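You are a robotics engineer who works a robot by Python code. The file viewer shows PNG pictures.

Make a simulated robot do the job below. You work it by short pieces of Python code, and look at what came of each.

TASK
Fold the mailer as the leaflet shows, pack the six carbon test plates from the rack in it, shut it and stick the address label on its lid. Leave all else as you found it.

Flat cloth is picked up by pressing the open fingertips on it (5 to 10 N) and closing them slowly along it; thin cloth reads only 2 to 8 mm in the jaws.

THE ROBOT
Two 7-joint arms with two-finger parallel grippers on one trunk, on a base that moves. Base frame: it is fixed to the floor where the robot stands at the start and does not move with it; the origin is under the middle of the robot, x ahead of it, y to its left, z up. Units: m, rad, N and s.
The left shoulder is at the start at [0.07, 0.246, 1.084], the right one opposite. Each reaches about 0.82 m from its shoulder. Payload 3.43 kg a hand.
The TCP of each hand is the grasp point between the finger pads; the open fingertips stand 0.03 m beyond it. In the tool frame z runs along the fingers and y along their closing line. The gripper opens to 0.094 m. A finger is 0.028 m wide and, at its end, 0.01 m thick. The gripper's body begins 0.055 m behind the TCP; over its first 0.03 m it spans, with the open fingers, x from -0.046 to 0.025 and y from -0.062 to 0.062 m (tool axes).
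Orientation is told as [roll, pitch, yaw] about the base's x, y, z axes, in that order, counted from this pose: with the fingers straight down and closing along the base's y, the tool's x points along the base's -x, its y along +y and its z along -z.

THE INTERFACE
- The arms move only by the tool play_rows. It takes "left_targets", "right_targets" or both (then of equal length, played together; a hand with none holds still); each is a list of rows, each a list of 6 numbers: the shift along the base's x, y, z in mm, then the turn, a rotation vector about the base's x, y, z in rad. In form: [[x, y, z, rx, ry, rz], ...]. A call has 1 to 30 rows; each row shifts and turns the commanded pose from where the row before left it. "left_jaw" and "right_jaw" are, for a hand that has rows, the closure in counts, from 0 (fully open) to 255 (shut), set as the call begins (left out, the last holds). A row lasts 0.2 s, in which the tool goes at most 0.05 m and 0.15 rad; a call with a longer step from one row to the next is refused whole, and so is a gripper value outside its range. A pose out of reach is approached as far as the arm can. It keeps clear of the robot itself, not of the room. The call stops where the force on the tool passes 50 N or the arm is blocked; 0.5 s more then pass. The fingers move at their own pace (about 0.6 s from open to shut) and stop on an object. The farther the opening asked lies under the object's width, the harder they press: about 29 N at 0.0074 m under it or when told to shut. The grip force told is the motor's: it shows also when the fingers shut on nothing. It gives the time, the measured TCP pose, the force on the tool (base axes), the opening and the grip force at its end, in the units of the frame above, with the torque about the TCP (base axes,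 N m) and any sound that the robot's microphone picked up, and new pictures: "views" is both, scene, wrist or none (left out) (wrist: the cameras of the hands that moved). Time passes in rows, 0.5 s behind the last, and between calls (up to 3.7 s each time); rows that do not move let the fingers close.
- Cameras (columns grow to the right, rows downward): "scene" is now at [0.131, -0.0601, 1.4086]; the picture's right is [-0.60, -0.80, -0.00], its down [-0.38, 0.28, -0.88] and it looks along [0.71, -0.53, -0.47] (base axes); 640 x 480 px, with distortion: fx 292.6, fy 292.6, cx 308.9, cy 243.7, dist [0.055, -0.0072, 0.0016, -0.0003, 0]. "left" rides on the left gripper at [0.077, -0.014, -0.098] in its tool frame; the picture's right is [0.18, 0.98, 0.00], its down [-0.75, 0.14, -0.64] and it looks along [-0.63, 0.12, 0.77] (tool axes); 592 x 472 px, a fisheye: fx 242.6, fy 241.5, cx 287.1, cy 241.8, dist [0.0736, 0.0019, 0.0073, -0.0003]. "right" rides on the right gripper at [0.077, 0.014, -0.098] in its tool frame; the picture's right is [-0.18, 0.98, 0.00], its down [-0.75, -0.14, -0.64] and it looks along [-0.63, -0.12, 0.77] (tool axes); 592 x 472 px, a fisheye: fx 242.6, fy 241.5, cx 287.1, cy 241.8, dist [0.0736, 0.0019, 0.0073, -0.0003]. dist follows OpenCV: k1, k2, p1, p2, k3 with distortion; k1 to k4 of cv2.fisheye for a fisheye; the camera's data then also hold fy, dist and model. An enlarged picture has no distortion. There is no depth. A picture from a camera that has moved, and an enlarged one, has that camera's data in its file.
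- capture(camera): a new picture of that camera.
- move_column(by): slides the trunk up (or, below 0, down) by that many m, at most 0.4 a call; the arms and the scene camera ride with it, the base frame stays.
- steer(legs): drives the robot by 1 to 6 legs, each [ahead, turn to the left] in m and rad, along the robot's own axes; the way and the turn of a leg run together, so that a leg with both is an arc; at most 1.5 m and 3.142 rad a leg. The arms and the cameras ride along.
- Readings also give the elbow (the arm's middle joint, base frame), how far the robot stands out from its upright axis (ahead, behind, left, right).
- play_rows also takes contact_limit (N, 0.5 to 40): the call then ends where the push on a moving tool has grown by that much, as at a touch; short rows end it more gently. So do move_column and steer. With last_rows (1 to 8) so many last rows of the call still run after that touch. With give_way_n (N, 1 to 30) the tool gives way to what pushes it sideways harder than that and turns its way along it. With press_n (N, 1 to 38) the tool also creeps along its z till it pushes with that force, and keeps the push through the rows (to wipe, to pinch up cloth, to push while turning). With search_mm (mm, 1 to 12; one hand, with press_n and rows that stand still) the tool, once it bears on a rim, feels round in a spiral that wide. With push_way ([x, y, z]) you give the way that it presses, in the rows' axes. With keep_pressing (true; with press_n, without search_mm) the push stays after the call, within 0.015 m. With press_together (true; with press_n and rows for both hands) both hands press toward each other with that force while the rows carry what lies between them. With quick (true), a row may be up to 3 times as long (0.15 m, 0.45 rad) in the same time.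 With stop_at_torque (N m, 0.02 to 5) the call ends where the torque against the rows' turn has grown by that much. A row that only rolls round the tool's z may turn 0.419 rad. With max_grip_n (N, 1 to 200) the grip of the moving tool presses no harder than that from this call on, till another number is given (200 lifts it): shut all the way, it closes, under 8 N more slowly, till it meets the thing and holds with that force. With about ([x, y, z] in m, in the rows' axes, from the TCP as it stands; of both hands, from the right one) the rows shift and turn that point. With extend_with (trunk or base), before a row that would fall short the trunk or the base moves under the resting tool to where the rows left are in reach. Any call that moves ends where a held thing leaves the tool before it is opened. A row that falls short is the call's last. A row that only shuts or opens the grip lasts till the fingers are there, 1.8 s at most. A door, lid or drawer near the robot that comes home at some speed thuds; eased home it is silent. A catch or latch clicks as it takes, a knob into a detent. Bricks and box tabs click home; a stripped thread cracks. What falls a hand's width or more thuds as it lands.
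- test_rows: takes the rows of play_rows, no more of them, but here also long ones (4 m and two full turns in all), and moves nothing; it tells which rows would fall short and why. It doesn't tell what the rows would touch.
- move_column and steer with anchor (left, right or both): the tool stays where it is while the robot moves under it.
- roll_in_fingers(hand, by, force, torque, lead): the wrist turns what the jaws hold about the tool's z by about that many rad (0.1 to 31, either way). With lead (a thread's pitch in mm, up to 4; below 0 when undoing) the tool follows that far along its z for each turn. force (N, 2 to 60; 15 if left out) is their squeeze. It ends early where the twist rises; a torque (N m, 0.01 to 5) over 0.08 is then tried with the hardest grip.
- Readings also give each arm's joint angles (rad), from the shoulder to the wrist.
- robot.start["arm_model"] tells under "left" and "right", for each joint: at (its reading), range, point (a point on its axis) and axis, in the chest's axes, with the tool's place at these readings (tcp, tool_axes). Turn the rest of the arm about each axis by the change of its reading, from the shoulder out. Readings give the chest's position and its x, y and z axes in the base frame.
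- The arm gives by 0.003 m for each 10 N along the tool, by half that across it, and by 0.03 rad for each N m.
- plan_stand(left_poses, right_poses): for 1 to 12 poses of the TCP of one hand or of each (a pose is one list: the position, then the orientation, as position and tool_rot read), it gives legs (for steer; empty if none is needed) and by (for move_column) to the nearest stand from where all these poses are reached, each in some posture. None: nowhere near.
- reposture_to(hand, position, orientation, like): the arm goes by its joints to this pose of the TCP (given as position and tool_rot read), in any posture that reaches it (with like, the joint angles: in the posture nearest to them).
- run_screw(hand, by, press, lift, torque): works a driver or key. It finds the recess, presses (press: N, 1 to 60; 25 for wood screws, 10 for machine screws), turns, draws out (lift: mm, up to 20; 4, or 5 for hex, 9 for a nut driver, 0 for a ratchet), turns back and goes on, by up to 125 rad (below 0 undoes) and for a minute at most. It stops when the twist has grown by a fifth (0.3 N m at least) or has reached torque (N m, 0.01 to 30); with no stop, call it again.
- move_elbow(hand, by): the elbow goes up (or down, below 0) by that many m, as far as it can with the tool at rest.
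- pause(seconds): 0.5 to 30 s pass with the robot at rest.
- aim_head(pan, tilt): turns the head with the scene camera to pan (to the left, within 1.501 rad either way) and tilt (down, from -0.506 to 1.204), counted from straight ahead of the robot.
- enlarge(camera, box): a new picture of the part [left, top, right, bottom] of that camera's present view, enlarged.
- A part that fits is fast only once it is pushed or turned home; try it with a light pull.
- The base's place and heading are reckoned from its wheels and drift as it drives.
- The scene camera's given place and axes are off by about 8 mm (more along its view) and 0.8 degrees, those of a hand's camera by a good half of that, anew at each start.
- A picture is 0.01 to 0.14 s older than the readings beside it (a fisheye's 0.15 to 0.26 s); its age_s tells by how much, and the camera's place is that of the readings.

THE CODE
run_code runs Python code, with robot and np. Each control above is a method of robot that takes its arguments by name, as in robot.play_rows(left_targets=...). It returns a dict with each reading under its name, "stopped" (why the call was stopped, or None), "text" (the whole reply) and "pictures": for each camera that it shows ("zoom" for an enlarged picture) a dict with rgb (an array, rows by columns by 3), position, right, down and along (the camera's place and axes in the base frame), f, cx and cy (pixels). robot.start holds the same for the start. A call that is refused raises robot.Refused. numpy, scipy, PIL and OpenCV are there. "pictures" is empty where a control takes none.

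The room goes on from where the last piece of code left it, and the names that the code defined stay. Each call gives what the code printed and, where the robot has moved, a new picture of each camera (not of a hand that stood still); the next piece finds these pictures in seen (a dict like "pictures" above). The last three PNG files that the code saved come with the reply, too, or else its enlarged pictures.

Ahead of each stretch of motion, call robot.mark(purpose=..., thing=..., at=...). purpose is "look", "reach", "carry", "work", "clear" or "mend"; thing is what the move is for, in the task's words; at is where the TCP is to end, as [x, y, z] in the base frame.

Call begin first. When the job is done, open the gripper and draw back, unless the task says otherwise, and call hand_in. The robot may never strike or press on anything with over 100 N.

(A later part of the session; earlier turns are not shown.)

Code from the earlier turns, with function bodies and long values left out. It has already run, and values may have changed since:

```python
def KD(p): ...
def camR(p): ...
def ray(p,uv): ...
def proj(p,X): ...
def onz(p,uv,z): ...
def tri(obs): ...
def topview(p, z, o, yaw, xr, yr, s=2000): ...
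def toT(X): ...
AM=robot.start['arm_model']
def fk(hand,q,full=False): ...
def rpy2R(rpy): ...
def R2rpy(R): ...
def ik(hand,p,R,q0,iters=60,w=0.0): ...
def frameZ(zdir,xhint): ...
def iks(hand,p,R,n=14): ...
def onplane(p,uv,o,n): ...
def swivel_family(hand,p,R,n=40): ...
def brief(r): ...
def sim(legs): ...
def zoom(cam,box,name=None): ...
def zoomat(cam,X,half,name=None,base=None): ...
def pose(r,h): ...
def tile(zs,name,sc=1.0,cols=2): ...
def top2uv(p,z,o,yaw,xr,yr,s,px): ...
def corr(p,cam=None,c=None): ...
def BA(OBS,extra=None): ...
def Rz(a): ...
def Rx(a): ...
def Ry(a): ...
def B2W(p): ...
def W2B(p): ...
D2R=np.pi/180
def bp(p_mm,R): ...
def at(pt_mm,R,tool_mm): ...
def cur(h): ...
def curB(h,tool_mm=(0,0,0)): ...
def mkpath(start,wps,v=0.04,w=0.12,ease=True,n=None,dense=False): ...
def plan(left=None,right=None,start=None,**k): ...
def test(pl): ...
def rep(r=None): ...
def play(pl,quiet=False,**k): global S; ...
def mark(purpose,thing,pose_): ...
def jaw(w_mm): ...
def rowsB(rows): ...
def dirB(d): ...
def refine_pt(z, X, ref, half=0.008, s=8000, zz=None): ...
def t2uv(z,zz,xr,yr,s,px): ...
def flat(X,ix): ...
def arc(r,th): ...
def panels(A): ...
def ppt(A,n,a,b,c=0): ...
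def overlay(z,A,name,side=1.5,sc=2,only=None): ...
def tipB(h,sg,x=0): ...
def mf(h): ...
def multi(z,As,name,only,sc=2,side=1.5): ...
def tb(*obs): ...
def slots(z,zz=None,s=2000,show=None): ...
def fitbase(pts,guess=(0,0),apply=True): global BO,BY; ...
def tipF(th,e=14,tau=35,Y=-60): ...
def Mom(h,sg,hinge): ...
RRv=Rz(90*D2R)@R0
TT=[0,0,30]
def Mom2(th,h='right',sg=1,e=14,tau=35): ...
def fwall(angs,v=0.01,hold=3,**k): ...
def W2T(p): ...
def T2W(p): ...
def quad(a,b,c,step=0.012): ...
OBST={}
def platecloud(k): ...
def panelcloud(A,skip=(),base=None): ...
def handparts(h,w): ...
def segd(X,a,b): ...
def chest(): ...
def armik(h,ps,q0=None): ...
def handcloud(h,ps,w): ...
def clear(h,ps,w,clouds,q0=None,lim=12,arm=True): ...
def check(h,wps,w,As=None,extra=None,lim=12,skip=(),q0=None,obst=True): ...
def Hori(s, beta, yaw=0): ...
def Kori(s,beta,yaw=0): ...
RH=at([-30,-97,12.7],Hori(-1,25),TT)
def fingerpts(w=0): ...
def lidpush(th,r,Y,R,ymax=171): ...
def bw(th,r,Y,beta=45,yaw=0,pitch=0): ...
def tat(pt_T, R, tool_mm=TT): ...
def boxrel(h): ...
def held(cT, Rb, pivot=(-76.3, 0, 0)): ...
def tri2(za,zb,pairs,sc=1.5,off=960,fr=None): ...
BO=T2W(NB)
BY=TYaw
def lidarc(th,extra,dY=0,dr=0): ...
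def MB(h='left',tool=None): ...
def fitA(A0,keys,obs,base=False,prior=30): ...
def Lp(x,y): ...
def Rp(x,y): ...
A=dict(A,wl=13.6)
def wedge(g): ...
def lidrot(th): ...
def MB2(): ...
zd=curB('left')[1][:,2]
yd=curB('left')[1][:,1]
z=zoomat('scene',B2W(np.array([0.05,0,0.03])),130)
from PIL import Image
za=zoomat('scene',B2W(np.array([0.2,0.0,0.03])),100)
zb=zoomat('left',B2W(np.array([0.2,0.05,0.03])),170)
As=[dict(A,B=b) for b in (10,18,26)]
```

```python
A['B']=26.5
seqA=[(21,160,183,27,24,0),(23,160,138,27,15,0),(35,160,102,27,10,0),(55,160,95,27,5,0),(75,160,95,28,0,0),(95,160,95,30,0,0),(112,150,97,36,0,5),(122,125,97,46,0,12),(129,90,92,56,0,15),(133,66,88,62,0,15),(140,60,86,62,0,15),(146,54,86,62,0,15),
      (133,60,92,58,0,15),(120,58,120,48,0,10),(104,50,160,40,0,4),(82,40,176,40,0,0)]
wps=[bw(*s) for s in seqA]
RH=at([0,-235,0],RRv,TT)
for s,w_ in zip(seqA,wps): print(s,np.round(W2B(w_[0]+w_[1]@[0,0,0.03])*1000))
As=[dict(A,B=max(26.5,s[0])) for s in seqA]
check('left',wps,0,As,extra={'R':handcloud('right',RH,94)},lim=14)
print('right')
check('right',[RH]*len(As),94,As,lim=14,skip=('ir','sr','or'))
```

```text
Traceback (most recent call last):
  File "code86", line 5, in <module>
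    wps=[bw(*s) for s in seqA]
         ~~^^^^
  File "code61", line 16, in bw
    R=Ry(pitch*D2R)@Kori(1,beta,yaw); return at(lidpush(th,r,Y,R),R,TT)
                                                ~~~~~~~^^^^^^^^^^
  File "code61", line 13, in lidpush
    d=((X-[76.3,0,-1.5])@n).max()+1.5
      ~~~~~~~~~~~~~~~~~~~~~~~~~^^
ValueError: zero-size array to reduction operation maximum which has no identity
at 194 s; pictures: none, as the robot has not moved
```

```python
def bw(th,r,Y,beta=45,yaw=0,pitch=0,ymax=None):
    R=Ry(pitch*D2R)@Kori(1,beta,yaw); return at(lidpush(th,r,Y,R,ymax or max(171,Y+15)),R,TT)
wps=[bw(*s) for s in seqA]
RH=at([0,-235,0],RRv,TT)
for s,w_ in zip(seqA,wps): print(s,np.round(W2B(w_[0]+w_[1]@[0,0,0.03])*1000))
As=[dict(A,B=max(26.5,s[0])) for s in seqA]
check('left',wps,0,As,extra={'R':handcloud('right',RH,94)},lim=14)
print('right')
check('right',[RH]*len(As),94,As,lim=14,skip=('ir','sr','or'))
```

```text
(21, 160, 183, 27, 24, 0) [239. 183.  22.]
(23, 160, 138, 27, 15, 0) [241. 138.  20.]
(35, 160, 102, 27, 10, 0) [241. 102.  42.]
(55, 160, 95, 27, 5, 0) [207.  95. 102.]
(75, 160, 95, 28, 0, 0) [146.  95. 146.]
(95, 160, 95, 30, 0, 0) [ 78.  95. 159.]
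(112, 150, 97, 36, 0, 5) [ 36.  97. 144.]
(122, 125, 97, 46, 0, 12) [ 23.  97. 113.]
(129, 90, 92, 56, 0, 15) [30. 92. 77.]
(133, 66, 88, 62, 0, 15) [40. 88. 55.]
(140, 60, 86, 62, 0, 15) [37. 86. 45.]
(146, 54, 86, 62, 0, 15) [37. 86. 37.]
(133, 60, 92, 58, 0, 15) [45. 92. 51.]
(120, 58, 120, 48, 0, 10) [ 61. 120.  57.]
(104, 50, 160, 40, 0, 4) [ 80. 160.  51.]
(82, 40, 176, 40, 0, 0) [102. 176.  35.]
0 ok [ 0.86  0.41  2.17  0.9  -0.92 -0.86  0.45] wrist/plate4:-27 fore/plate4:-18 fore/plate3:-14 wrist/plate5:-6 fore/plate2:-2 fore/plate5:2 wrist/plate3:2 fore/plate1:11
1 ok [ 0.98  0.16  2.21  0.5  -0.81 -1.11  0.29] wrist/plate5:2 fore/plate4:10 fore/plate3:11 wrist/plate4:11 fore/plate5:14
2 NOIK [ 1.14 -0.05  2.25  0.13 -0.76 -1.27  0.2 ] body/wl:-12 fing-/wl:13
3 NOIK [ 1.25 -0.09  2.26  0.06 -0.7  -1.5   0.31] body/wl:-2 fing-/wl:13
4 NOIK [ 1.31 -0.1   2.24  0.06 -0.61 -1.75  0.44] body/wl:7 fing-/wl:8 fing-/lid:9 tip-/lid:11 tip-/wl:11 fing+/lid:13 fing+/wl:13 tip+/lid:14 tip+/wl:14
5 NOIK [ 1.33 -0.13  2.14  0.06 -0.49 -1.9   0.55] tip+/lid:2 tip+/wl:2 tip-/lid:2 fing-/lid:3 fing-/wl:3 tip-/wl:3 fing+/lid:4 fing+/wl:4 body/wl:10
6 NOIK [ 1.33 -0.17  1.98  0.06 -0.4  -1.98  0.71] tip+/lid:1 tip+/wl:2 tip-/lid:5 fing+/wl:6 tip-/wl:7 fing+/lid:9 fing-/lid:9 fing-/wl:9
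7 NOIK [ 1.33 -0.22  1.78  0.06 -0.36 -2.01  0.9 ] tip+/lid:2 tip+/wl:3 tip-/lid:6 fing+/wl:9 tip-/wl:10 fing+/lid:12 fing-/lid:14 fing-/wl:14
8 NOIK [ 1.31 -0.27  1.6   0.06 -0.38 -1.97  0.97] tip+/lid:3 tip+/wl:6 tip-/lid:6 fing+/wl:11 fing+/lid:12
9 NOIK [ 1.3  -0.31  1.47  0.06 -0.39 -1.91  0.98] tip+/B:3 tip+/lid:3 tip-/lid:5 tip-/B:7 tip+/wl:9 fing+/lid:11 fing+/wl:11
10 NOIK [ 1.29 -0.31  1.41  0.06 -0.34 -1.88  0.96] tip+/B:1 tip+/lid:2 tip-/B:5 tip-/lid:5 tip+/wl:11 fing+/B:12 fing+/lid:12 fing+/wl:12
11 NOIK [ 1.27 -0.31  1.35  0.06 -0.29 -1.86  0.94] tip+/B:1 tip-/B:6 tip+/lid:7 tip-/lid:7 fing+/B:12 fing+/lid:12 fing+/wl:13 tip+/wl:13 fing+/ebl:14
12 NOIK [ 1.29 -0.27  1.33  0.06 -0.19 -1.88  0.91] tip+/B:2 tip+/lid:3 tip-/B:5 tip-/lid:5 tip+/wl:7 fing+/B:10 fing+/ebl:11 fing+/wl:11 fing+/lid:12
13 NOIK [ 1.26 -0.16  1.35  0.06 -0.05 -1.84  0.69] tip+/ebl:3 tip-/ebl:5 fing+/ebl:6 tip+/B:7 tip-/B:7 tip-/lid:11 tip-/wl:11 tip+/wl:12
14 NOIK [ 1.21 -0.03  1.36  0.06  0.11 -1.83  0.43] fing+/ebl:3 tip+/ebl:3 tip-/ebl:5 fing-/ebl:7
15 NOIK [ 1.19  0.    1.29  0.06  0.16 -1.75  0.3 ] fing-/ebl:3 tip-/ebl:4 fing+/ebl:5 tip+/ebl:5
right
0 ok [ 1.18  1.21  1.6   1.76 -1.34 -1.5  -0.61] any/table:3
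1 ok [ 1.18  1.21  1.6   1.76 -1.34 -1.5  -0.61] any/table:3
2 ok [ 1.18  1.21  1.6   1.76 -1.34 -1.5  -0.61] any/table:3
3 ok [ 1.18  1.21  1.6   1.76 -1.34 -1.5  -0.61] any/table:3
4 ok [ 1.18  1.21  1.6   1.76 -1.34 -1.5  -0.61] any/table:3
5 ok [ 1.18  1.21  1.6   1.76 -1.34 -1.5  -0.61] any/table:3
6 ok [ 1.18  1.21  1.6   1.76 -1.34 -1.5  -0.61] any/table:3 wrist/wr:10
7 ok [ 1.18  1.21  1.6   1.76 -1.34 -1.5  -0.61] any/table:3
8 ok [ 1.18  1.21  1.6   1.76 -1.34 -1.5  -0.61] any/table:3
9 ok [ 1.18  1.21  1.6   1.76 -1.34 -1.5  -0.61] any/table:3
10 ok [ 1.18  1.21  1.6   1.76 -1.34 -1.5  -0.61] any/table:3
11 ok [ 1.18  1.21  1.6   1.76 -1.34 -1.5  -0.61] any/table:3
12 ok [ 1.18  1.21  1.6   1.76 -1.34 -1.5  -0.61] any/table:3
13 ok [ 1.18  1.21  1.6   1.76 -1.34 -1.5  -0.61] any/table:3
14 ok [ 1.18  1.21  1.6   1.76 -1.34 -1.5  -0.61] any/table:3
15 ok [ 1.18  1.21  1.6   1.76 -1.34 -1.5  -0.61] any/table:3
at 194 s; pictures: none, as the robot has not moved
```

```python
print(np.round(AM['left']['range'],2).tolist())
seqA=[(21,150,186,40,26,0),(26,148,140,42,18,0),(45,150,130,42,12,0),(65,154,126,42,6,0),(85,155,122,42,0,0),(105,152,118,44,0,3),(120,128,106,50,0,12),(129,90,92,58,0,15),(133,66,88,62,0,15),(140,60,86,62,0,15),(146,54,86,62,0,15),
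      (133,60,92,58,0,15),(120,58,120,50,0,10),(104,50,160,45,0,4),(82,40,176,45,0,0)]
wps=[bw(*s) for s in seqA]
for s,w_ in zip(seqA,wps): print(s,np.round(W2B(w_[0]+w_[1]@[0,0,0.03])*1000))
As=[dict(A,B=max(26.5,s[0])) for s in seqA]
check('left',wps,0,As,extra={'R':handcloud('right',RH,94)},lim=14)
pl=plan(left=wps[:8],v=0.02,w=0.08); print(len(pl['left_targets']))
pl=plan(left=wps[:8],v=0.04,w=0.12);test(pl)
```

```text
[[-1.15, 2.97], [-0.4, 2.57], [-2.57, 2.57], [0.03, 2.51], [-2.86, 2.86], [-2.86, 2.86], [-3.0, 3.0]]
(21, 150, 186, 40, 26, 0) [233. 186.   8.]
(26, 148, 140, 42, 18, 0) [236. 140.   8.]
(45, 150, 130, 42, 12, 0) [226. 130.  61.]
(65, 154, 126, 42, 6, 0) [182. 126. 119.]
(85, 155, 122, 42, 0, 0) [111. 122. 151.]
(105, 152, 118, 44, 0, 3) [ 53. 118. 150.]
(120, 128, 106, 50, 0, 12) [ 26. 106. 117.]
(129, 90, 92, 58, 0, 15) [30. 92. 77.]
(133, 66, 88, 62, 0, 15) [40. 88. 55.]
(140, 60, 86, 62, 0, 15) [37. 86. 45.]
(146, 54, 86, 62, 0, 15) [37. 86. 37.]
(133, 60, 92, 58, 0, 15) [45. 92. 51.]
(120, 58, 120, 50, 0, 10) [ 61. 120.  56.]
(104, 50, 160, 45, 0, 4) [ 80. 160.  51.]
(82, 40, 176, 45, 0, 0) [102. 176.  35.]
0 ok [ 0.95  0.44  2.01  0.98 -1.19 -0.86  0.83] any/table:3 wrist/plate4:11
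1 ok [ 1.03  0.23  2.03  0.71 -1.11 -1.02  0.69] any/table:4 body/wl:6 fing-/wl:14
2 ok [ 1.09  0.28  2.02  0.83 -1.07 -1.15  0.78] body/wl:-3 fing-/wl:14
3 ok [ 1.12  0.43  2.01  1.15 -1.03 -1.24  0.95] body/wl:12
4 ok [ 1.1   0.59  2.    1.49 -1.02 -1.26  1.08] fing-/wl:9 tip-/wl:9 tip+/wl:11 tip-/lid:11 fing+/wl:12
5 ok [ 1.09  0.69  1.95  1.72 -1.07 -1.23  1.25] tip+/wl:5 tip-/wl:6 tip-/lid:7 fing+/wl:11 fing-/wl:12 tip+/lid:12
6 ok [ 1.12  0.62  1.86  1.67 -1.02 -1.33  1.38] tip+/wl:3 tip+/lid:4 tip-/lid:5 tip-/wl:5 fing+/wl:12
7 ok [ 1.16  0.47  1.78  1.5  -1.01 -1.43  1.42] tip+/lid:3 tip+/wl:6 tip-/lid:6 fing+/wl:11 fing+/lid:12
8 ok [ 1.17  0.39  1.74  1.38 -1.02 -1.47  1.41] tip+/B:3 tip+/lid:3 tip-/lid:5 tip-/B:7 tip+/wl:9 fing+/lid:11 fing+/wl:11
9 ok [ 1.15  0.39  1.74  1.38 -1.04 -1.45  1.4 ] tip+/B:1 tip+/lid:2 tip-/B:5 tip-/lid:5 tip+/wl:11 fing+/B:12 fing+/lid:12 fing+/wl:12
10 ok [ 1.14  0.38  1.73  1.37 -1.05 -1.44  1.39] tip+/B:1 tip-/B:6 tip+/lid:7 tip-/lid:7 fing+/B:12 fing+/lid:12 fing+/wl:13 tip+/wl:13 fing+/ebl:14
11 ok [ 1.13  0.43  1.78  1.39 -1.03 -1.42  1.34] tip+/B:2 tip+/lid:3 tip-/B:5 tip-/lid:5 tip+/wl:7 fing+/B:10 fing+/ebl:11 fing+/wl:11 fing+/lid:12
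12 ok [ 1.04  0.56  1.87  1.48 -1.06 -1.29  1.17] tip+/ebl:3 tip-/ebl:5 fing+/ebl:6 tip+/B:7 tip-/B:7 tip-/lid:10 tip-/wl:10 tip+/wl:12
13 ok [ 0.95  0.67  1.95  1.5  -1.05 -1.2   0.95] fing+/ebl:3 tip+/ebl:3 tip-/ebl:5 fing-/ebl:7
14 ok [ 0.92  0.66  1.98  1.43 -1.07 -1.18  0.83] fing-/ebl:3 tip-/ebl:4 fing+/ebl:5 tip+/ebl:5
30
TEST 18 rows: every row is in reach
at 194 s; pictures: scene
```

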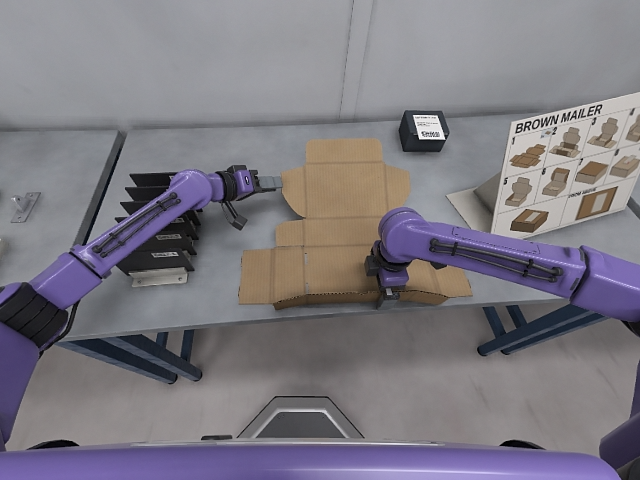

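```python
def K(tip,beta,yaw=0,pitch=0,s=1,tool=TT): 
    R=Ry(pitch*D2R)@Kori(s,beta,yaw); return at(tip,R,tool)
def dcheck(h,wps,w,As=None,extra=None,lim=8,skip=(),start=None,v=0.02,w_=0.08,obst=True):
    rows,pp,RR=mkpath(start or cur(h),wps,v=v,w=w_,dense=True); q=None; worst={}; bad=0
    for i,(p_,R_) in enumerate(zip(pp,RR)):
        cl=dict(OBST) if obst else {}
        if As is not None: cl.update(panelcloud(As,skip))
        if extra: cl.update(extra)
        res,q,ok=clear(h,(p_,R_),w,cl,q,lim); bad+=not ok
        for d,a,b in res:
            if d<worst.get((a,b),(99,))[0]: worst[(a,b)]=(d,i)
    print(h,len(pp),'pts noik',bad,'q_end',np.round(q,2),' '.join('%s/%s:%d@%d'%(a,b,d,i) for (a,b),(d,i) in sorted(worst.items(),key=lambda t:t[1])[:12]))
wR=[at([-42,-56,60],RRv,TT),at([-34,-90,92],RRv,TT),at([-8,-180,80],RRv,TT),at([0,-232,35],RRv,TT),at([0,-235,3],RRv,TT)]
wL=[K([219,192,76],30,31,-18),K([222,190,48],38,26,-4)]
dcheck('right',wR,94,A); dcheck('left',wL,0,A,lim=14)
pl=plan(left=wL,right=wR,v=0.04); test(pl)
```

```text
right 18 pts noik 0 q_end [ 1.19  1.21  1.59  1.76 -1.33 -1.51 -0.61] tip-/base:2@0 any/table:3@0 tip+/ir:4@17 tip-/ir:4@17 fing+/F:6@0 tip+/F:6@4
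left 13 pts noik 0 q_end [ 0.94  0.58  2.    1.22 -1.25 -0.76  0.89] tip-/wl:1@0 wrist/plate3:4@6 tip+/wl:9@0 wrist/plate2:9@6 fore/plate2:10@6 fore/plate3:12@6
TEST 10 rows: every row is in reach
at 194 s; pictures: scene
```

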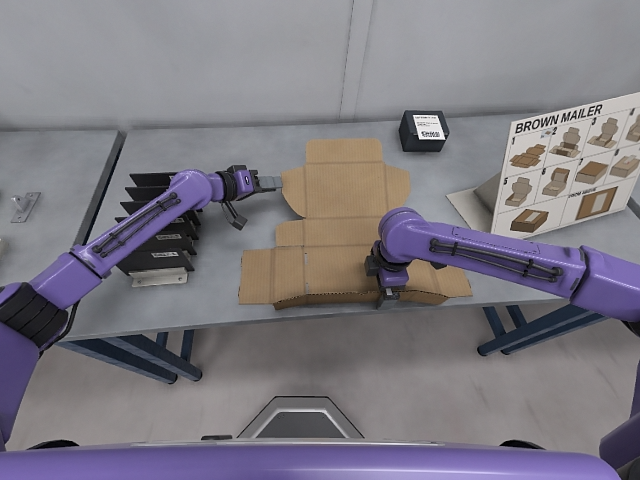

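```python
wL=[K([221,189,78],38,24,-14),K([222,188,48],42,22,-2)]
dcheck('left',wL,0,A,lim=25)
pl=plan(left=wL,right=wR,v=0.04)
mark('reach','mailer: hold the right side flap, finger under the lid wing',wR[-1])
play(pl,left_jaw=255)
mark('work','mailer: hold the blank down',wR[-1])
play({'right_targets':[[0]*6]*4},press_n=21,keep_pressing=True)
```

```text
left 11 pts noik 0 q_end [ 1.    0.52  2.    1.13 -1.2  -0.93  0.91] tip-/wl:1@0 tip+/wl:9@0 fing-/wl:17@0 fing+/wl:19@0
l B [212.2 208.6  67.7] z [ 0.304 -0.69  -0.657] x [-0.927 -0.374 -0.037] F [-0.6  0.5 -0.9] T [-0.02  0.02 -0.03] w 0.0 g 22.2 q [ 0.98  0.52  2.01  1.14 -1.22 -0.94  0.92]
r B [   0.6 -236.3   30.3] z [-0.018 -0.001 -1.   ] x [ 0.    -1.     0.001] F [-2.6 -1.1 15.1] T [-0.04 -0.68 -0.05] w 0.0931 g 0.0 q [ 1.2   1.2   1.57  1.74 -1.31 -1.52 -0.61]
t 197.6 stopped None chest z 1.2277 ["left joints allow a turn about the tool's z of: [3.84, -3.142]", "right joints allow a turn about the tool's z of: [3.665, -2.269]", 'stops so far: 3, the hardest at 97 N']
l B [211.6 208.9  68.2] z [ 0.303 -0.69  -0.657] x [-0.927 -0.373 -0.036] F [0.5 0.1 0. ] T [-0.    0.04  0.01] w 0.0 g 22.0 q [ 0.98  0.52  2.01  1.14 -1.22 -0.94  0.92]
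r B [   0.6 -236.3   29.8] z [-0.01  -0.001 -1.   ] x [ 0.    -1.     0.001] F [-4.7 -1.7 20.5] T [-0.03 -0.86 -0.02] w 0.093 g 0.1 q [ 1.2   1.2   1.57  1.74 -1.32 -1.5  -0.61]
t 198.6 stopped None chest z 1.2275 ['left_mean force: [0.05, -0.22, -0.06]', 'right_mean force: [-4.09, -0.17, 17.39]', 'right_still pressing with: 21', "right joints allow a turn about the tool's z of: [3.665, -2.269]", 'stops so far: 3, the hardest at 97 N']
at 199 s; pictures: scene, right, left
```

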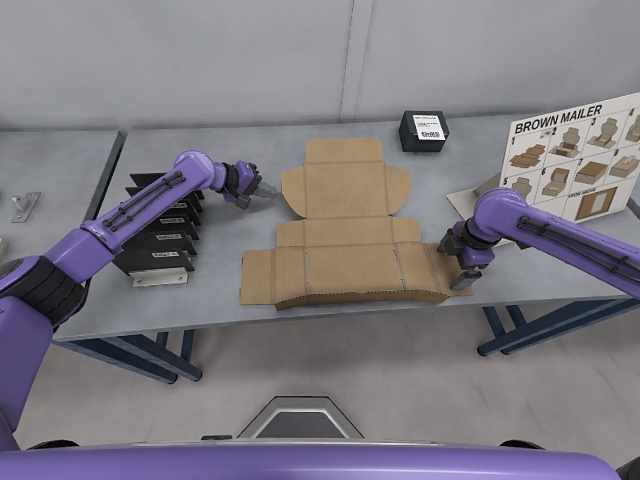

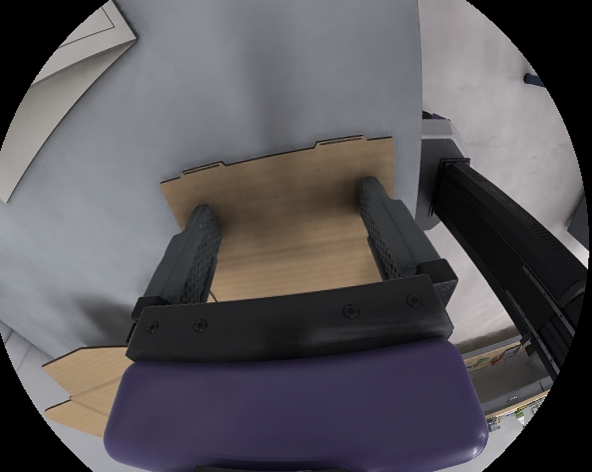

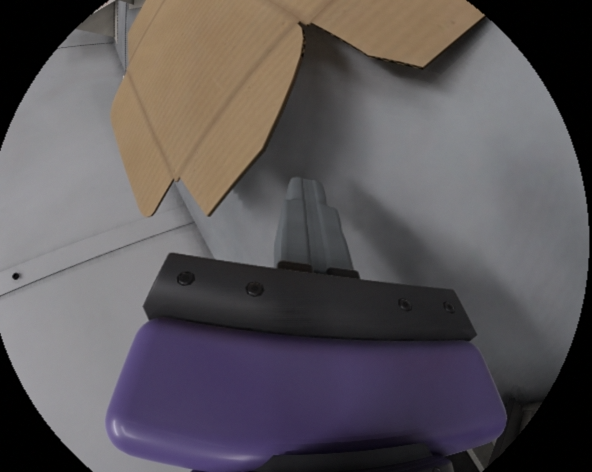

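```python
mark('work','mailer: hold the blank down',wR[-1])
play({'right_targets':rowsB([[0,0,0,0,-0.011,0]]*3+[[0]*6]*3)},press_n=21,keep_pressing=True)
```

```text
l B [211.8 208.9  68. ] z [ 0.304 -0.689 -0.658] x [-0.927 -0.374 -0.037] F [-0.9  0.6 -0.6] T [-0.02 -0.01  0.02] w 0.0 g 22.0 q [ 0.98  0.52  2.01  1.14 -1.22 -0.94  0.92]
r B [  -0.4 -235.5   30.1] z [-0.002 -0.005 -1.   ] x [-0.001 -1.     0.005] F [-4.3 -1.3 20. ] T [-0.   -0.08  0.04] w 0.0929 g 0.1 q [ 1.2   1.21  1.57  1.75 -1.34 -1.49 -0.61]
t 200.0 stopped None chest z 1.2274 ['left_mean force: [-0.03, 0.25, -0.37]', 'right_mean force: [-4.41, -1.24, 21.69]', 'right_still pressing with: 21', "right joints allow a turn about the tool's z of: [3.665, -2.269]", 'stops so far: 3, the hardest at 97 N']
at 200 s; pictures: scene
```

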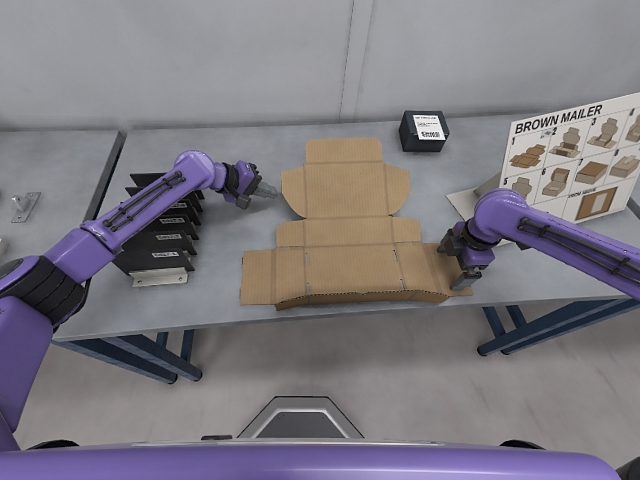

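```python
z=zoomat('scene',B2W(np.array([0.0,0.0,0.0])),70); pts=slots(z); print(np.round(pts,1)); fitbase(pts,apply=False)
wps=[K([224,165,33],42,20),K([225,143,34],42,18),K([223,136,70],42,12)]+[bw(*s) for s in seqA[3:7]]
pl=plan(left=wps,v=0.016,w=0.06); print(len(pl['left_targets']))
mark('work','mailer: fold the back wall up',wps[-1])
play(pl)
```

```text
[[  41.5 -112.3]
 [  39.5  110.6]
 [ -37.2 -113.2]
 [ -40.   109.8]]
shift [ 0.9546 -1.2843] turn deg 0.6207896655078365 res [ 1.3 -0.1  0.9  0.2 -1.2 -0.1 -0.9  0.1]
23
l B [ 30.4 129.1 141.4] z [-0.158 -0.641 -0.751] x [-0.979 -0.     0.206] F [0.2 9.1 4.8] T [ 0.05 -0.04 -0.01] w 0.0 g 21.9 q [ 1.11  0.62  1.88  1.68 -1.02 -1.35  1.39]
r B [  -0.3 -235.4   30.1] z [-0.    -0.007 -1.   ] x [-0.001 -1.     0.007] F [-3.1 -5.1 20.3] T [-0.04 -0.01 -0.01] w 0.093 g 0.1 q [ 1.2   1.21  1.57  1.75 -1.34 -1.49 -0.62]
t 205.2 stopped None chest z 1.2289 ['right_still pressing with: 21', "left joints allow a turn about the tool's z of: [4.538, -2.967]", 'stops so far: 3, the hardest at 97 N']
at 205 s; pictures: scene, left, 301_zoom.png
```

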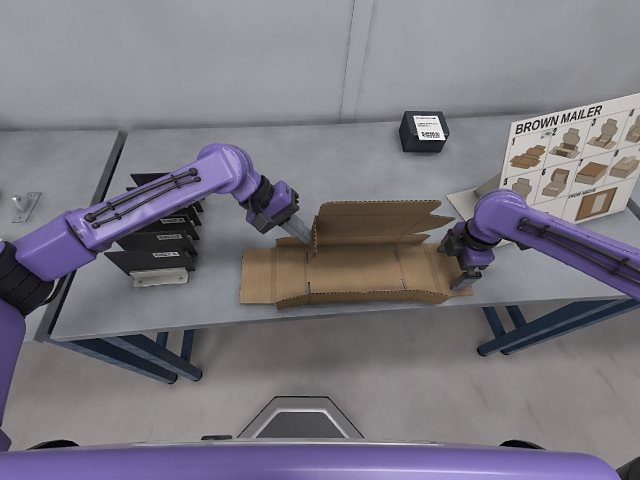

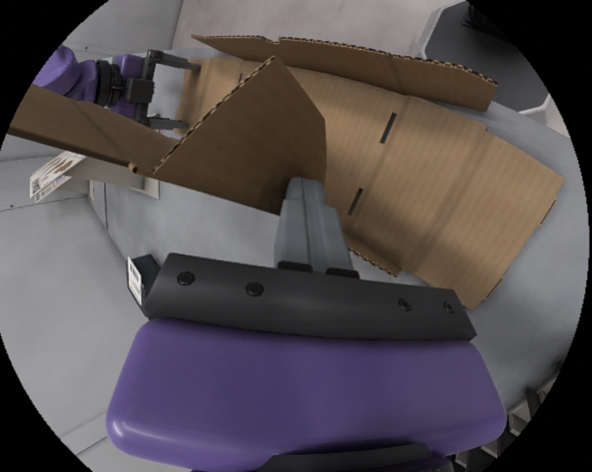

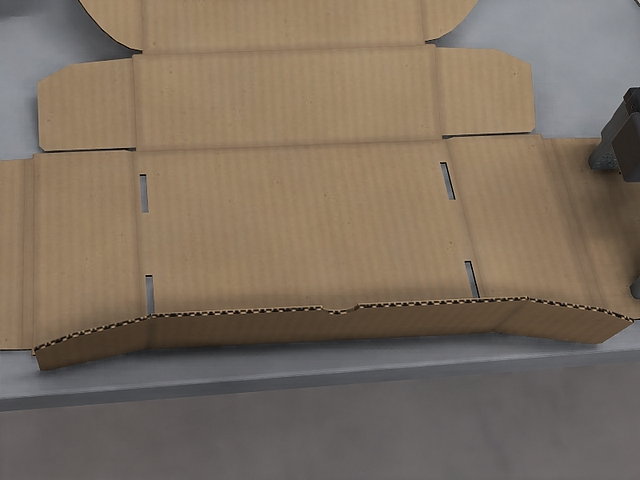

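```python
za=zoomat('scene',B2W(np.array([0.02,0.05,0.1])),80)
zb=zoom('left',[120,30,460,300])
tile([za,zb],'a.png',1.5)
As=[dict(A,B=b,wl=w_) for b,w_ in ((105,70),(112,85),(119,100))]
multi(za,As,'b.png',('B','lid','tuck','wl','wr','ebl','base'))
multi(zb,As,'c.png',('B','lid','tuck','wl','wr','ebl','base'))
```

```text
at 205 s; pictures: a.png, b.png, c.png
```

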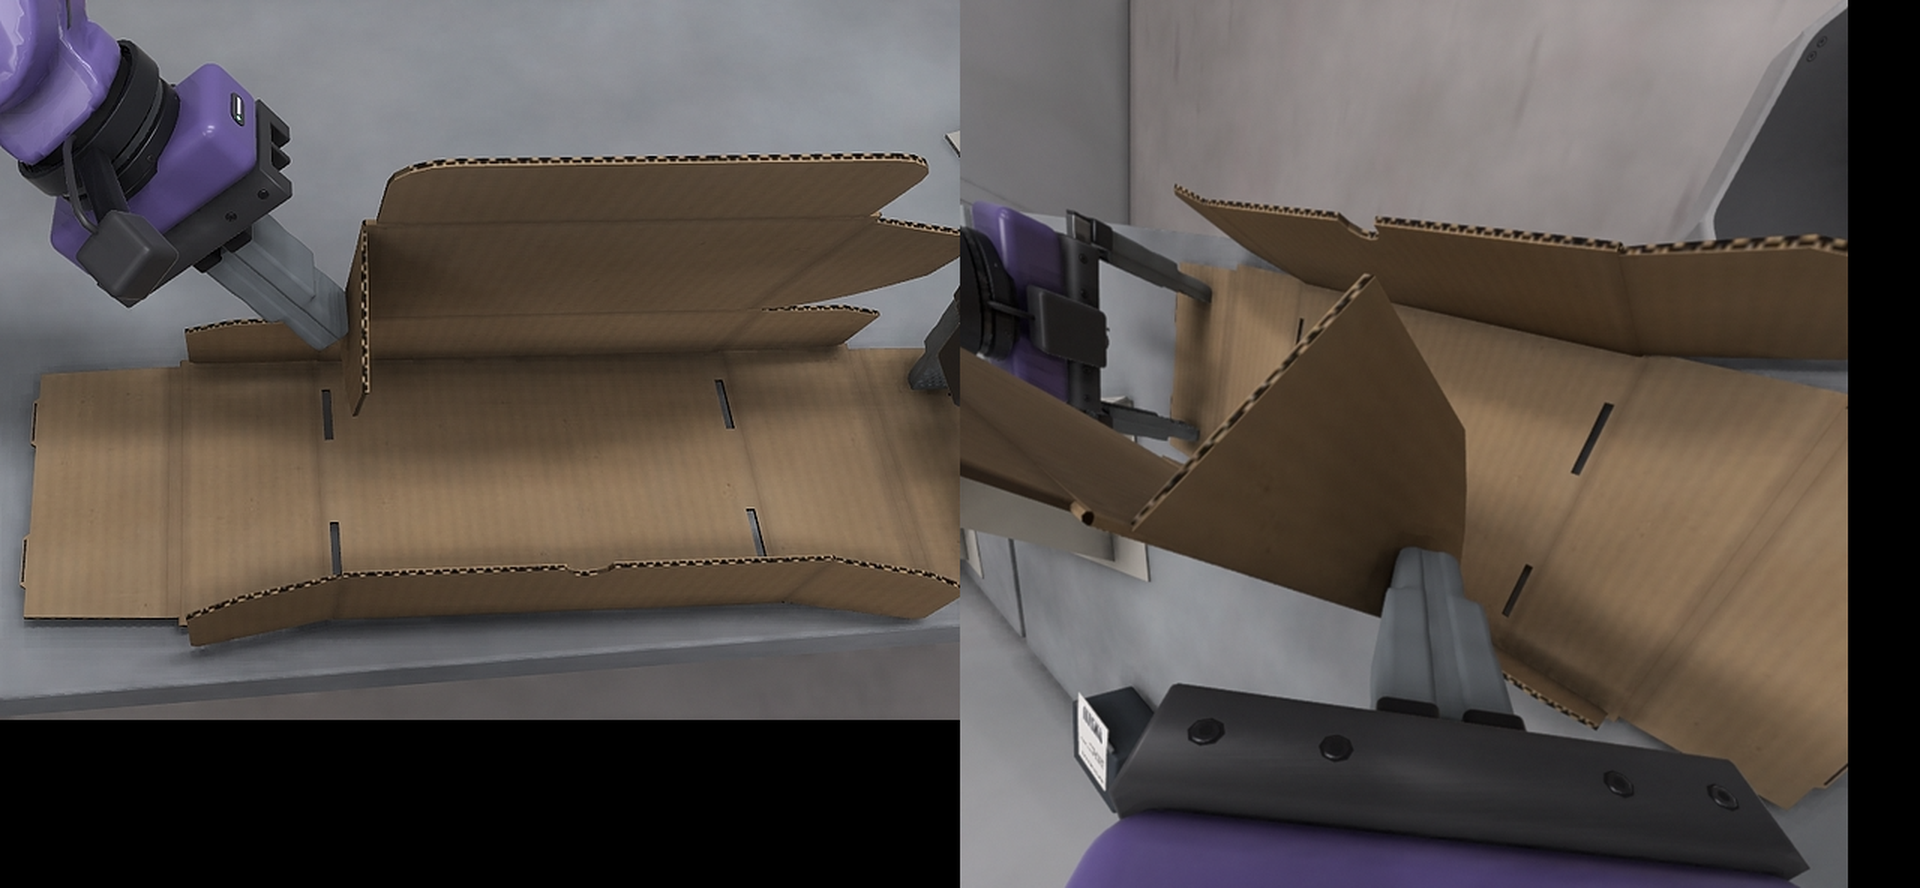

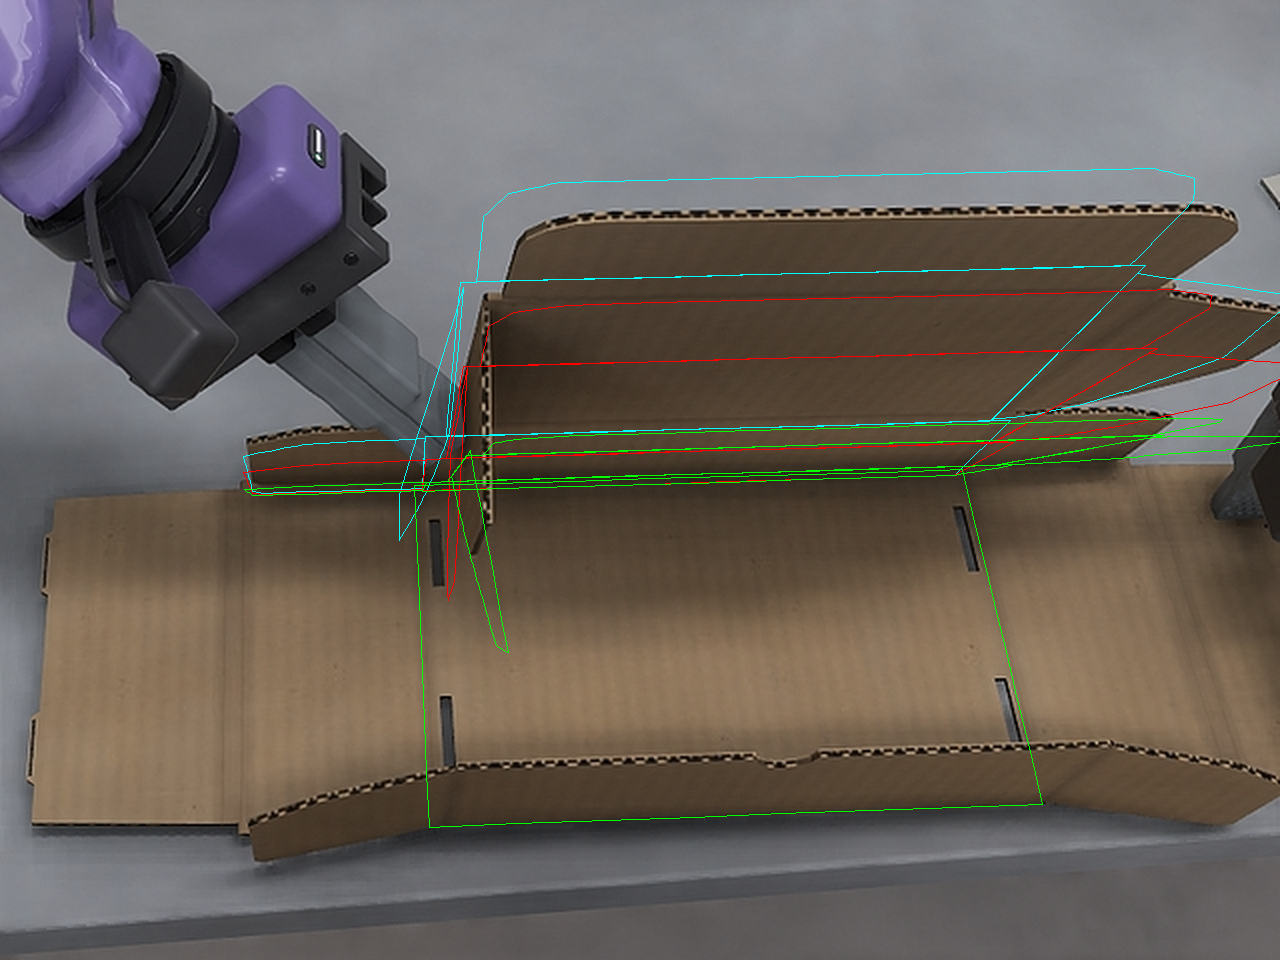

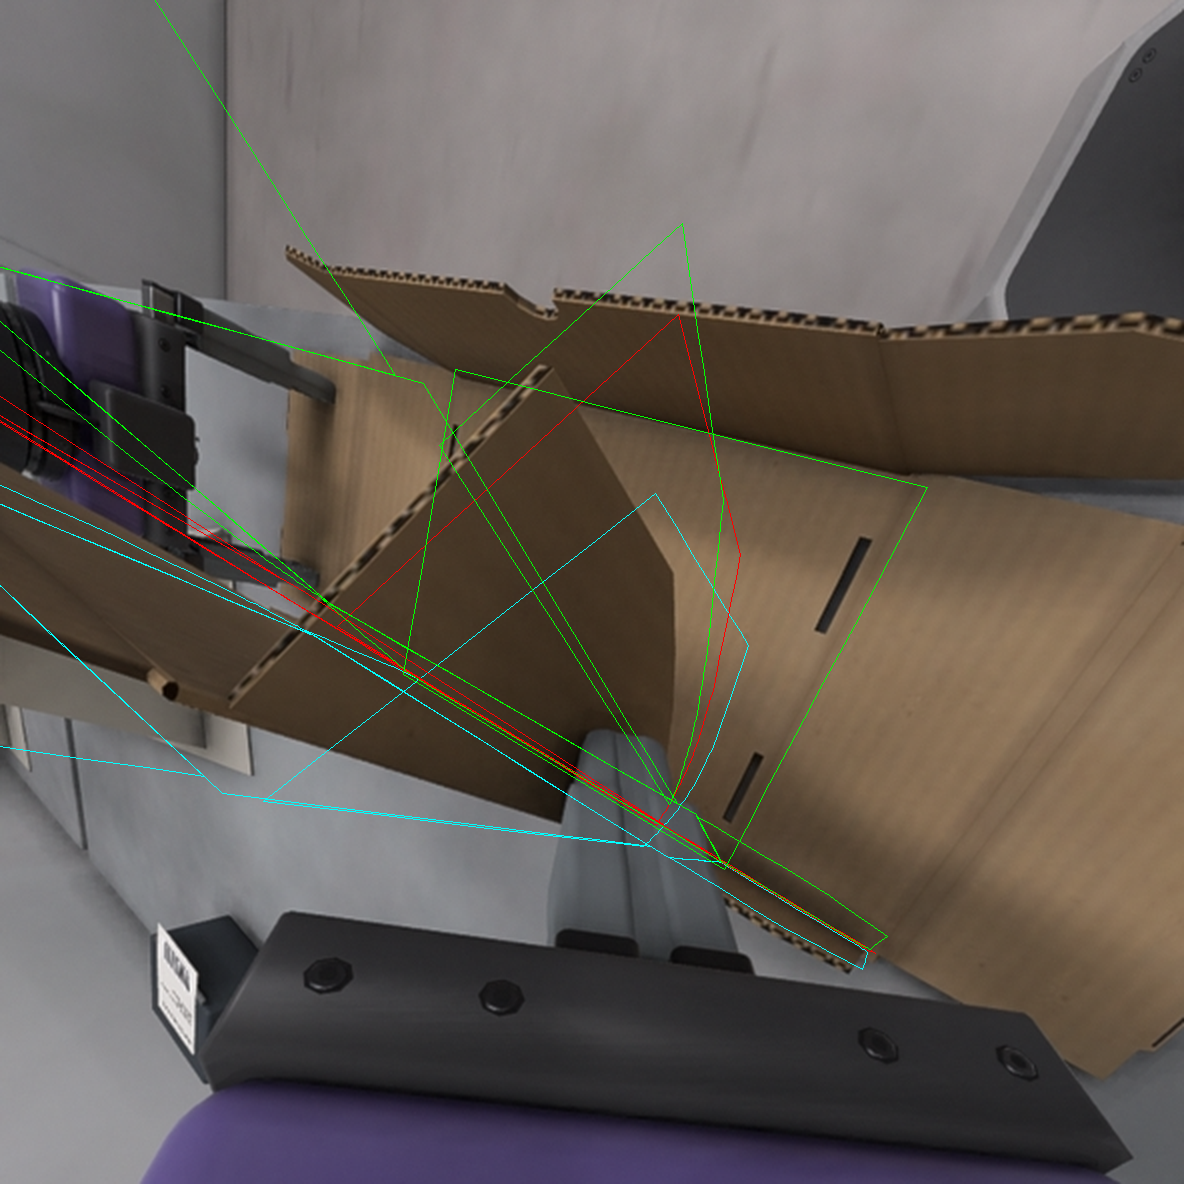

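```python
seqB=[(108,134,122,46,0,8),(90,140,126,40,0,3),(74,140,122,34,0,0),(72,140,100,32,0,0),(78,140,86,32,0,0),(95,138,84,34,0,2),(110,130,84,40,0,8),(121,110,84,48,0,13),(129,86,85,56,0,15),(133,66,86,62,0,15)]
wps=[bw(*s,ymax=max(108,s[2]+8)) for s in seqB]
print(np.round(curB('left',TT)[0]))
for s,w_ in zip(seqB,wps): print(s,np.round(W2B(w_[0]+w_[1]@[0,0,0.03])*1000))
As=[dict(A,B=s[0],wl=30) for s in seqB]
check('left',wps,0,As,extra={'R':handcloud('right',RH,94)},lim=16)
```

```text
[ 26. 110. 119.]
(108, 134, 122, 46, 0, 8) [ 51. 122. 131.]
(90, 140, 126, 40, 0, 3) [ 92. 126. 138.]
(74, 140, 122, 34, 0, 0) [136. 122. 127.]
(72, 140, 100, 32, 0, 0) [141. 100. 125.]
(78, 140, 86, 32, 0, 0) [127.  86. 131.]
(95, 138, 84, 34, 0, 2) [ 80.  84. 137.]
(110, 130, 84, 40, 0, 8) [ 48.  84. 126.]
(121, 110, 84, 48, 0, 13) [ 33.  84. 101.]
(129, 86, 85, 56, 0, 15) [33. 85. 74.]
(133, 66, 86, 62, 0, 15) [40. 86. 55.]
0 ok [ 1.08  0.65  1.95  1.65 -1.02 -1.31  1.27] tip-/lid:10 tip-/wl:10 tip+/wl:11 tip+/lid:16
1 ok [ 1.03  0.62  2.02  1.54 -1.   -1.25  1.07] tip-/wl:9 tip+/wl:12 tip-/lid:13 fing-/wl:14
2 ok [ 0.99  0.52  2.1   1.32 -0.94 -1.23  0.84] tip-/wl:10 tip-/lid:11 fing-/wl:12 tip+/wl:15
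3 ok [ 0.99  0.46  2.1   1.26 -0.95 -1.21  0.8 ] fing-/lid:1 fing-/wl:1 tip-/lid:4 tip-/wl:4 body/wl:5 tip+/lid:7 tip+/wl:7 fing+/lid:9 fing+/wl:9
4 ok [ 0.98  0.47  2.08  1.33 -0.98 -1.17  0.85] fing-/lid:1 fing-/wl:1 body/wl:3 fing+/lid:5 fing+/wl:5 tip-/lid:5 tip+/lid:7 tip+/wl:8 tip-/wl:9
5 ok [ 0.98  0.57  2.03  1.56 -1.05 -1.11  1.02] fing+/wl:1 fing+/lid:2 tip+/lid:2 fing-/lid:3 tip-/lid:3 fing-/wl:4 tip+/wl:4 tip-/wl:10
6 ok [ 1.02  0.59  1.95  1.63 -1.06 -1.18  1.21] tip+/lid:2 fing+/lid:3 fing+/wl:4 tip-/lid:5 tip+/wl:7 fing-/lid:10 fing-/wl:12 tip-/wl:14
7 ok [ 1.08  0.54  1.87  1.58 -1.04 -1.29  1.33] tip+/lid:2 fing+/lid:6 fing+/wl:6 tip-/lid:6 tip+/wl:10 fing-/lid:14
8 ok [ 1.13  0.46  1.79  1.47 -1.03 -1.4   1.39] tip+/lid:3 tip-/lid:7 fing+/lid:9 fing+/wl:9 tip+/wl:11 tip+/B:13
9 ok [ 1.17  0.38  1.75  1.37 -1.03 -1.47  1.41] tip+/B:2 tip+/lid:2 tip-/lid:6 tip-/B:7 fing+/lid:11 fing+/wl:11 tip+/wl:11 fing+/B:14
at 205 s; pictures: none, as the robot has not moved
```

```python
seqB=[(110,132,122,47,0,9),(92,140,126,40,0,3),(76,140,122,34,0,0),(74,140,102,32,0,0),(80,140,90,32,0,0),(95,138,87,34,0,2),(110,130,85,40,0,8),(121,110,85,48,0,13)]
wps=[bw(*s,ymax=max(108,s[2]+8)) for s in seqB]
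pl=plan(left=wps,v=0.016,w=0.06); print(len(pl['left_targets']))
mark('mend','mailer: fingertip from the folded wing to the lid, fold the back wall over',wps[-1])
play(pl)
```

```text
19
l B [ 37.8 101.2 119. ] z [-0.171 -0.67  -0.722] x [-0.973 -0.001  0.231] F [-0.3  0.1  0. ] T [-0.02  0.02 -0.01] w 0.0 g 22.3 q [ 1.09  0.53  1.85  1.57 -1.03 -1.27  1.32]
r B [  -0.5 -237.6   29.4] z [-0.    -0.004 -1.   ] x [-0.009 -1.     0.004] F [-4.  -5.2 21.8] T [-0.09  0.02 -0.24] w 0.0933 g 0.0 q [ 1.2   1.22  1.56  1.76 -1.34 -1.49 -0.61]
t 210.4 stopped None chest z 1.2278 ['right_still pressing with: 21', "left joints allow a turn about the tool's z of: [4.538, -2.967]", 'stops so far: 3, the hardest at 97 N']
at 210 s; pictures: scene, left
```

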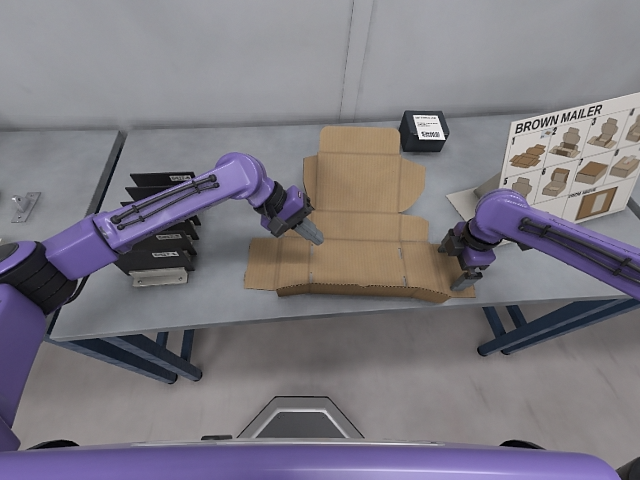

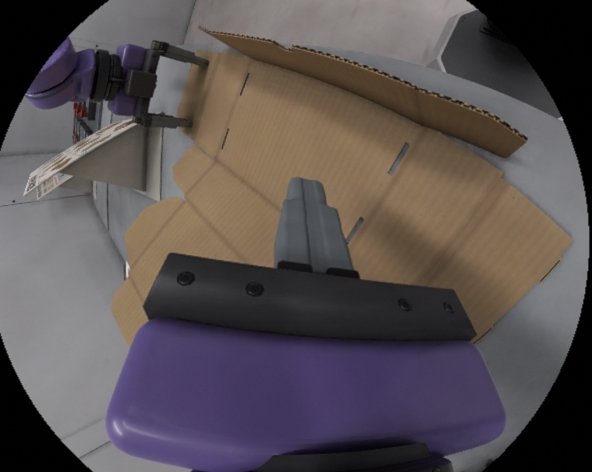

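```python
z=zoomat('scene',B2W(np.array([0.0,0.0,0.0])),70); pts=slots(z); print(np.round(pts,1))
fitbase(pts,guess=(10,-8))
za=zoomat('scene',B2W(np.array([0.13,0.0,0.06])),110)
As=[dict(A,B=b,wl=w_) for b,w_ in ((34,30),(40,45),(46,60))]
multi(za,As,'b.png',('B','lid','tuck','wl','wr','ebl','ebr','base','F','efl','efr','il','ir'))
Image.fromarray(za['rgb']).resize((1280,960),Image.LANCZOS).save('a.png')
rep()
```

```text
[[  65.3   96. ]
 [  48.2 -126.3]]
shift [ 16.2615 -12.0191] turn deg -4.418072117056345 res [ 0.   0.2 -0.  -0.2]
l B [ 12.7 114.6 119. ] z [-0.119 -0.681 -0.722] x [-0.97  -0.076  0.231] F [-0.3  0.1  0. ] T [-0.02  0.02 -0.01] w 0.0 g 22.3 q [ 1.09  0.53  1.85  1.57 -1.03 -1.27  1.32]
r B [   0.7 -226.2   29.4] z [ 0.    -0.004 -1.   ] x [ 0.068 -0.998  0.004] F [-3.6 -5.5 21.8] T [-0.09  0.01 -0.24] w 0.0933 g 0.0 q [ 1.2   1.22  1.56  1.76 -1.34 -1.49 -0.61]
t 210.4 stopped None chest z 1.2278 ['right_still pressing with: 21', "left joints allow a turn about the tool's z of: [4.538, -2.967]", 'stops so far: 3, the hardest at 97 N']
at 210 s; pictures: b.png, a.png
```

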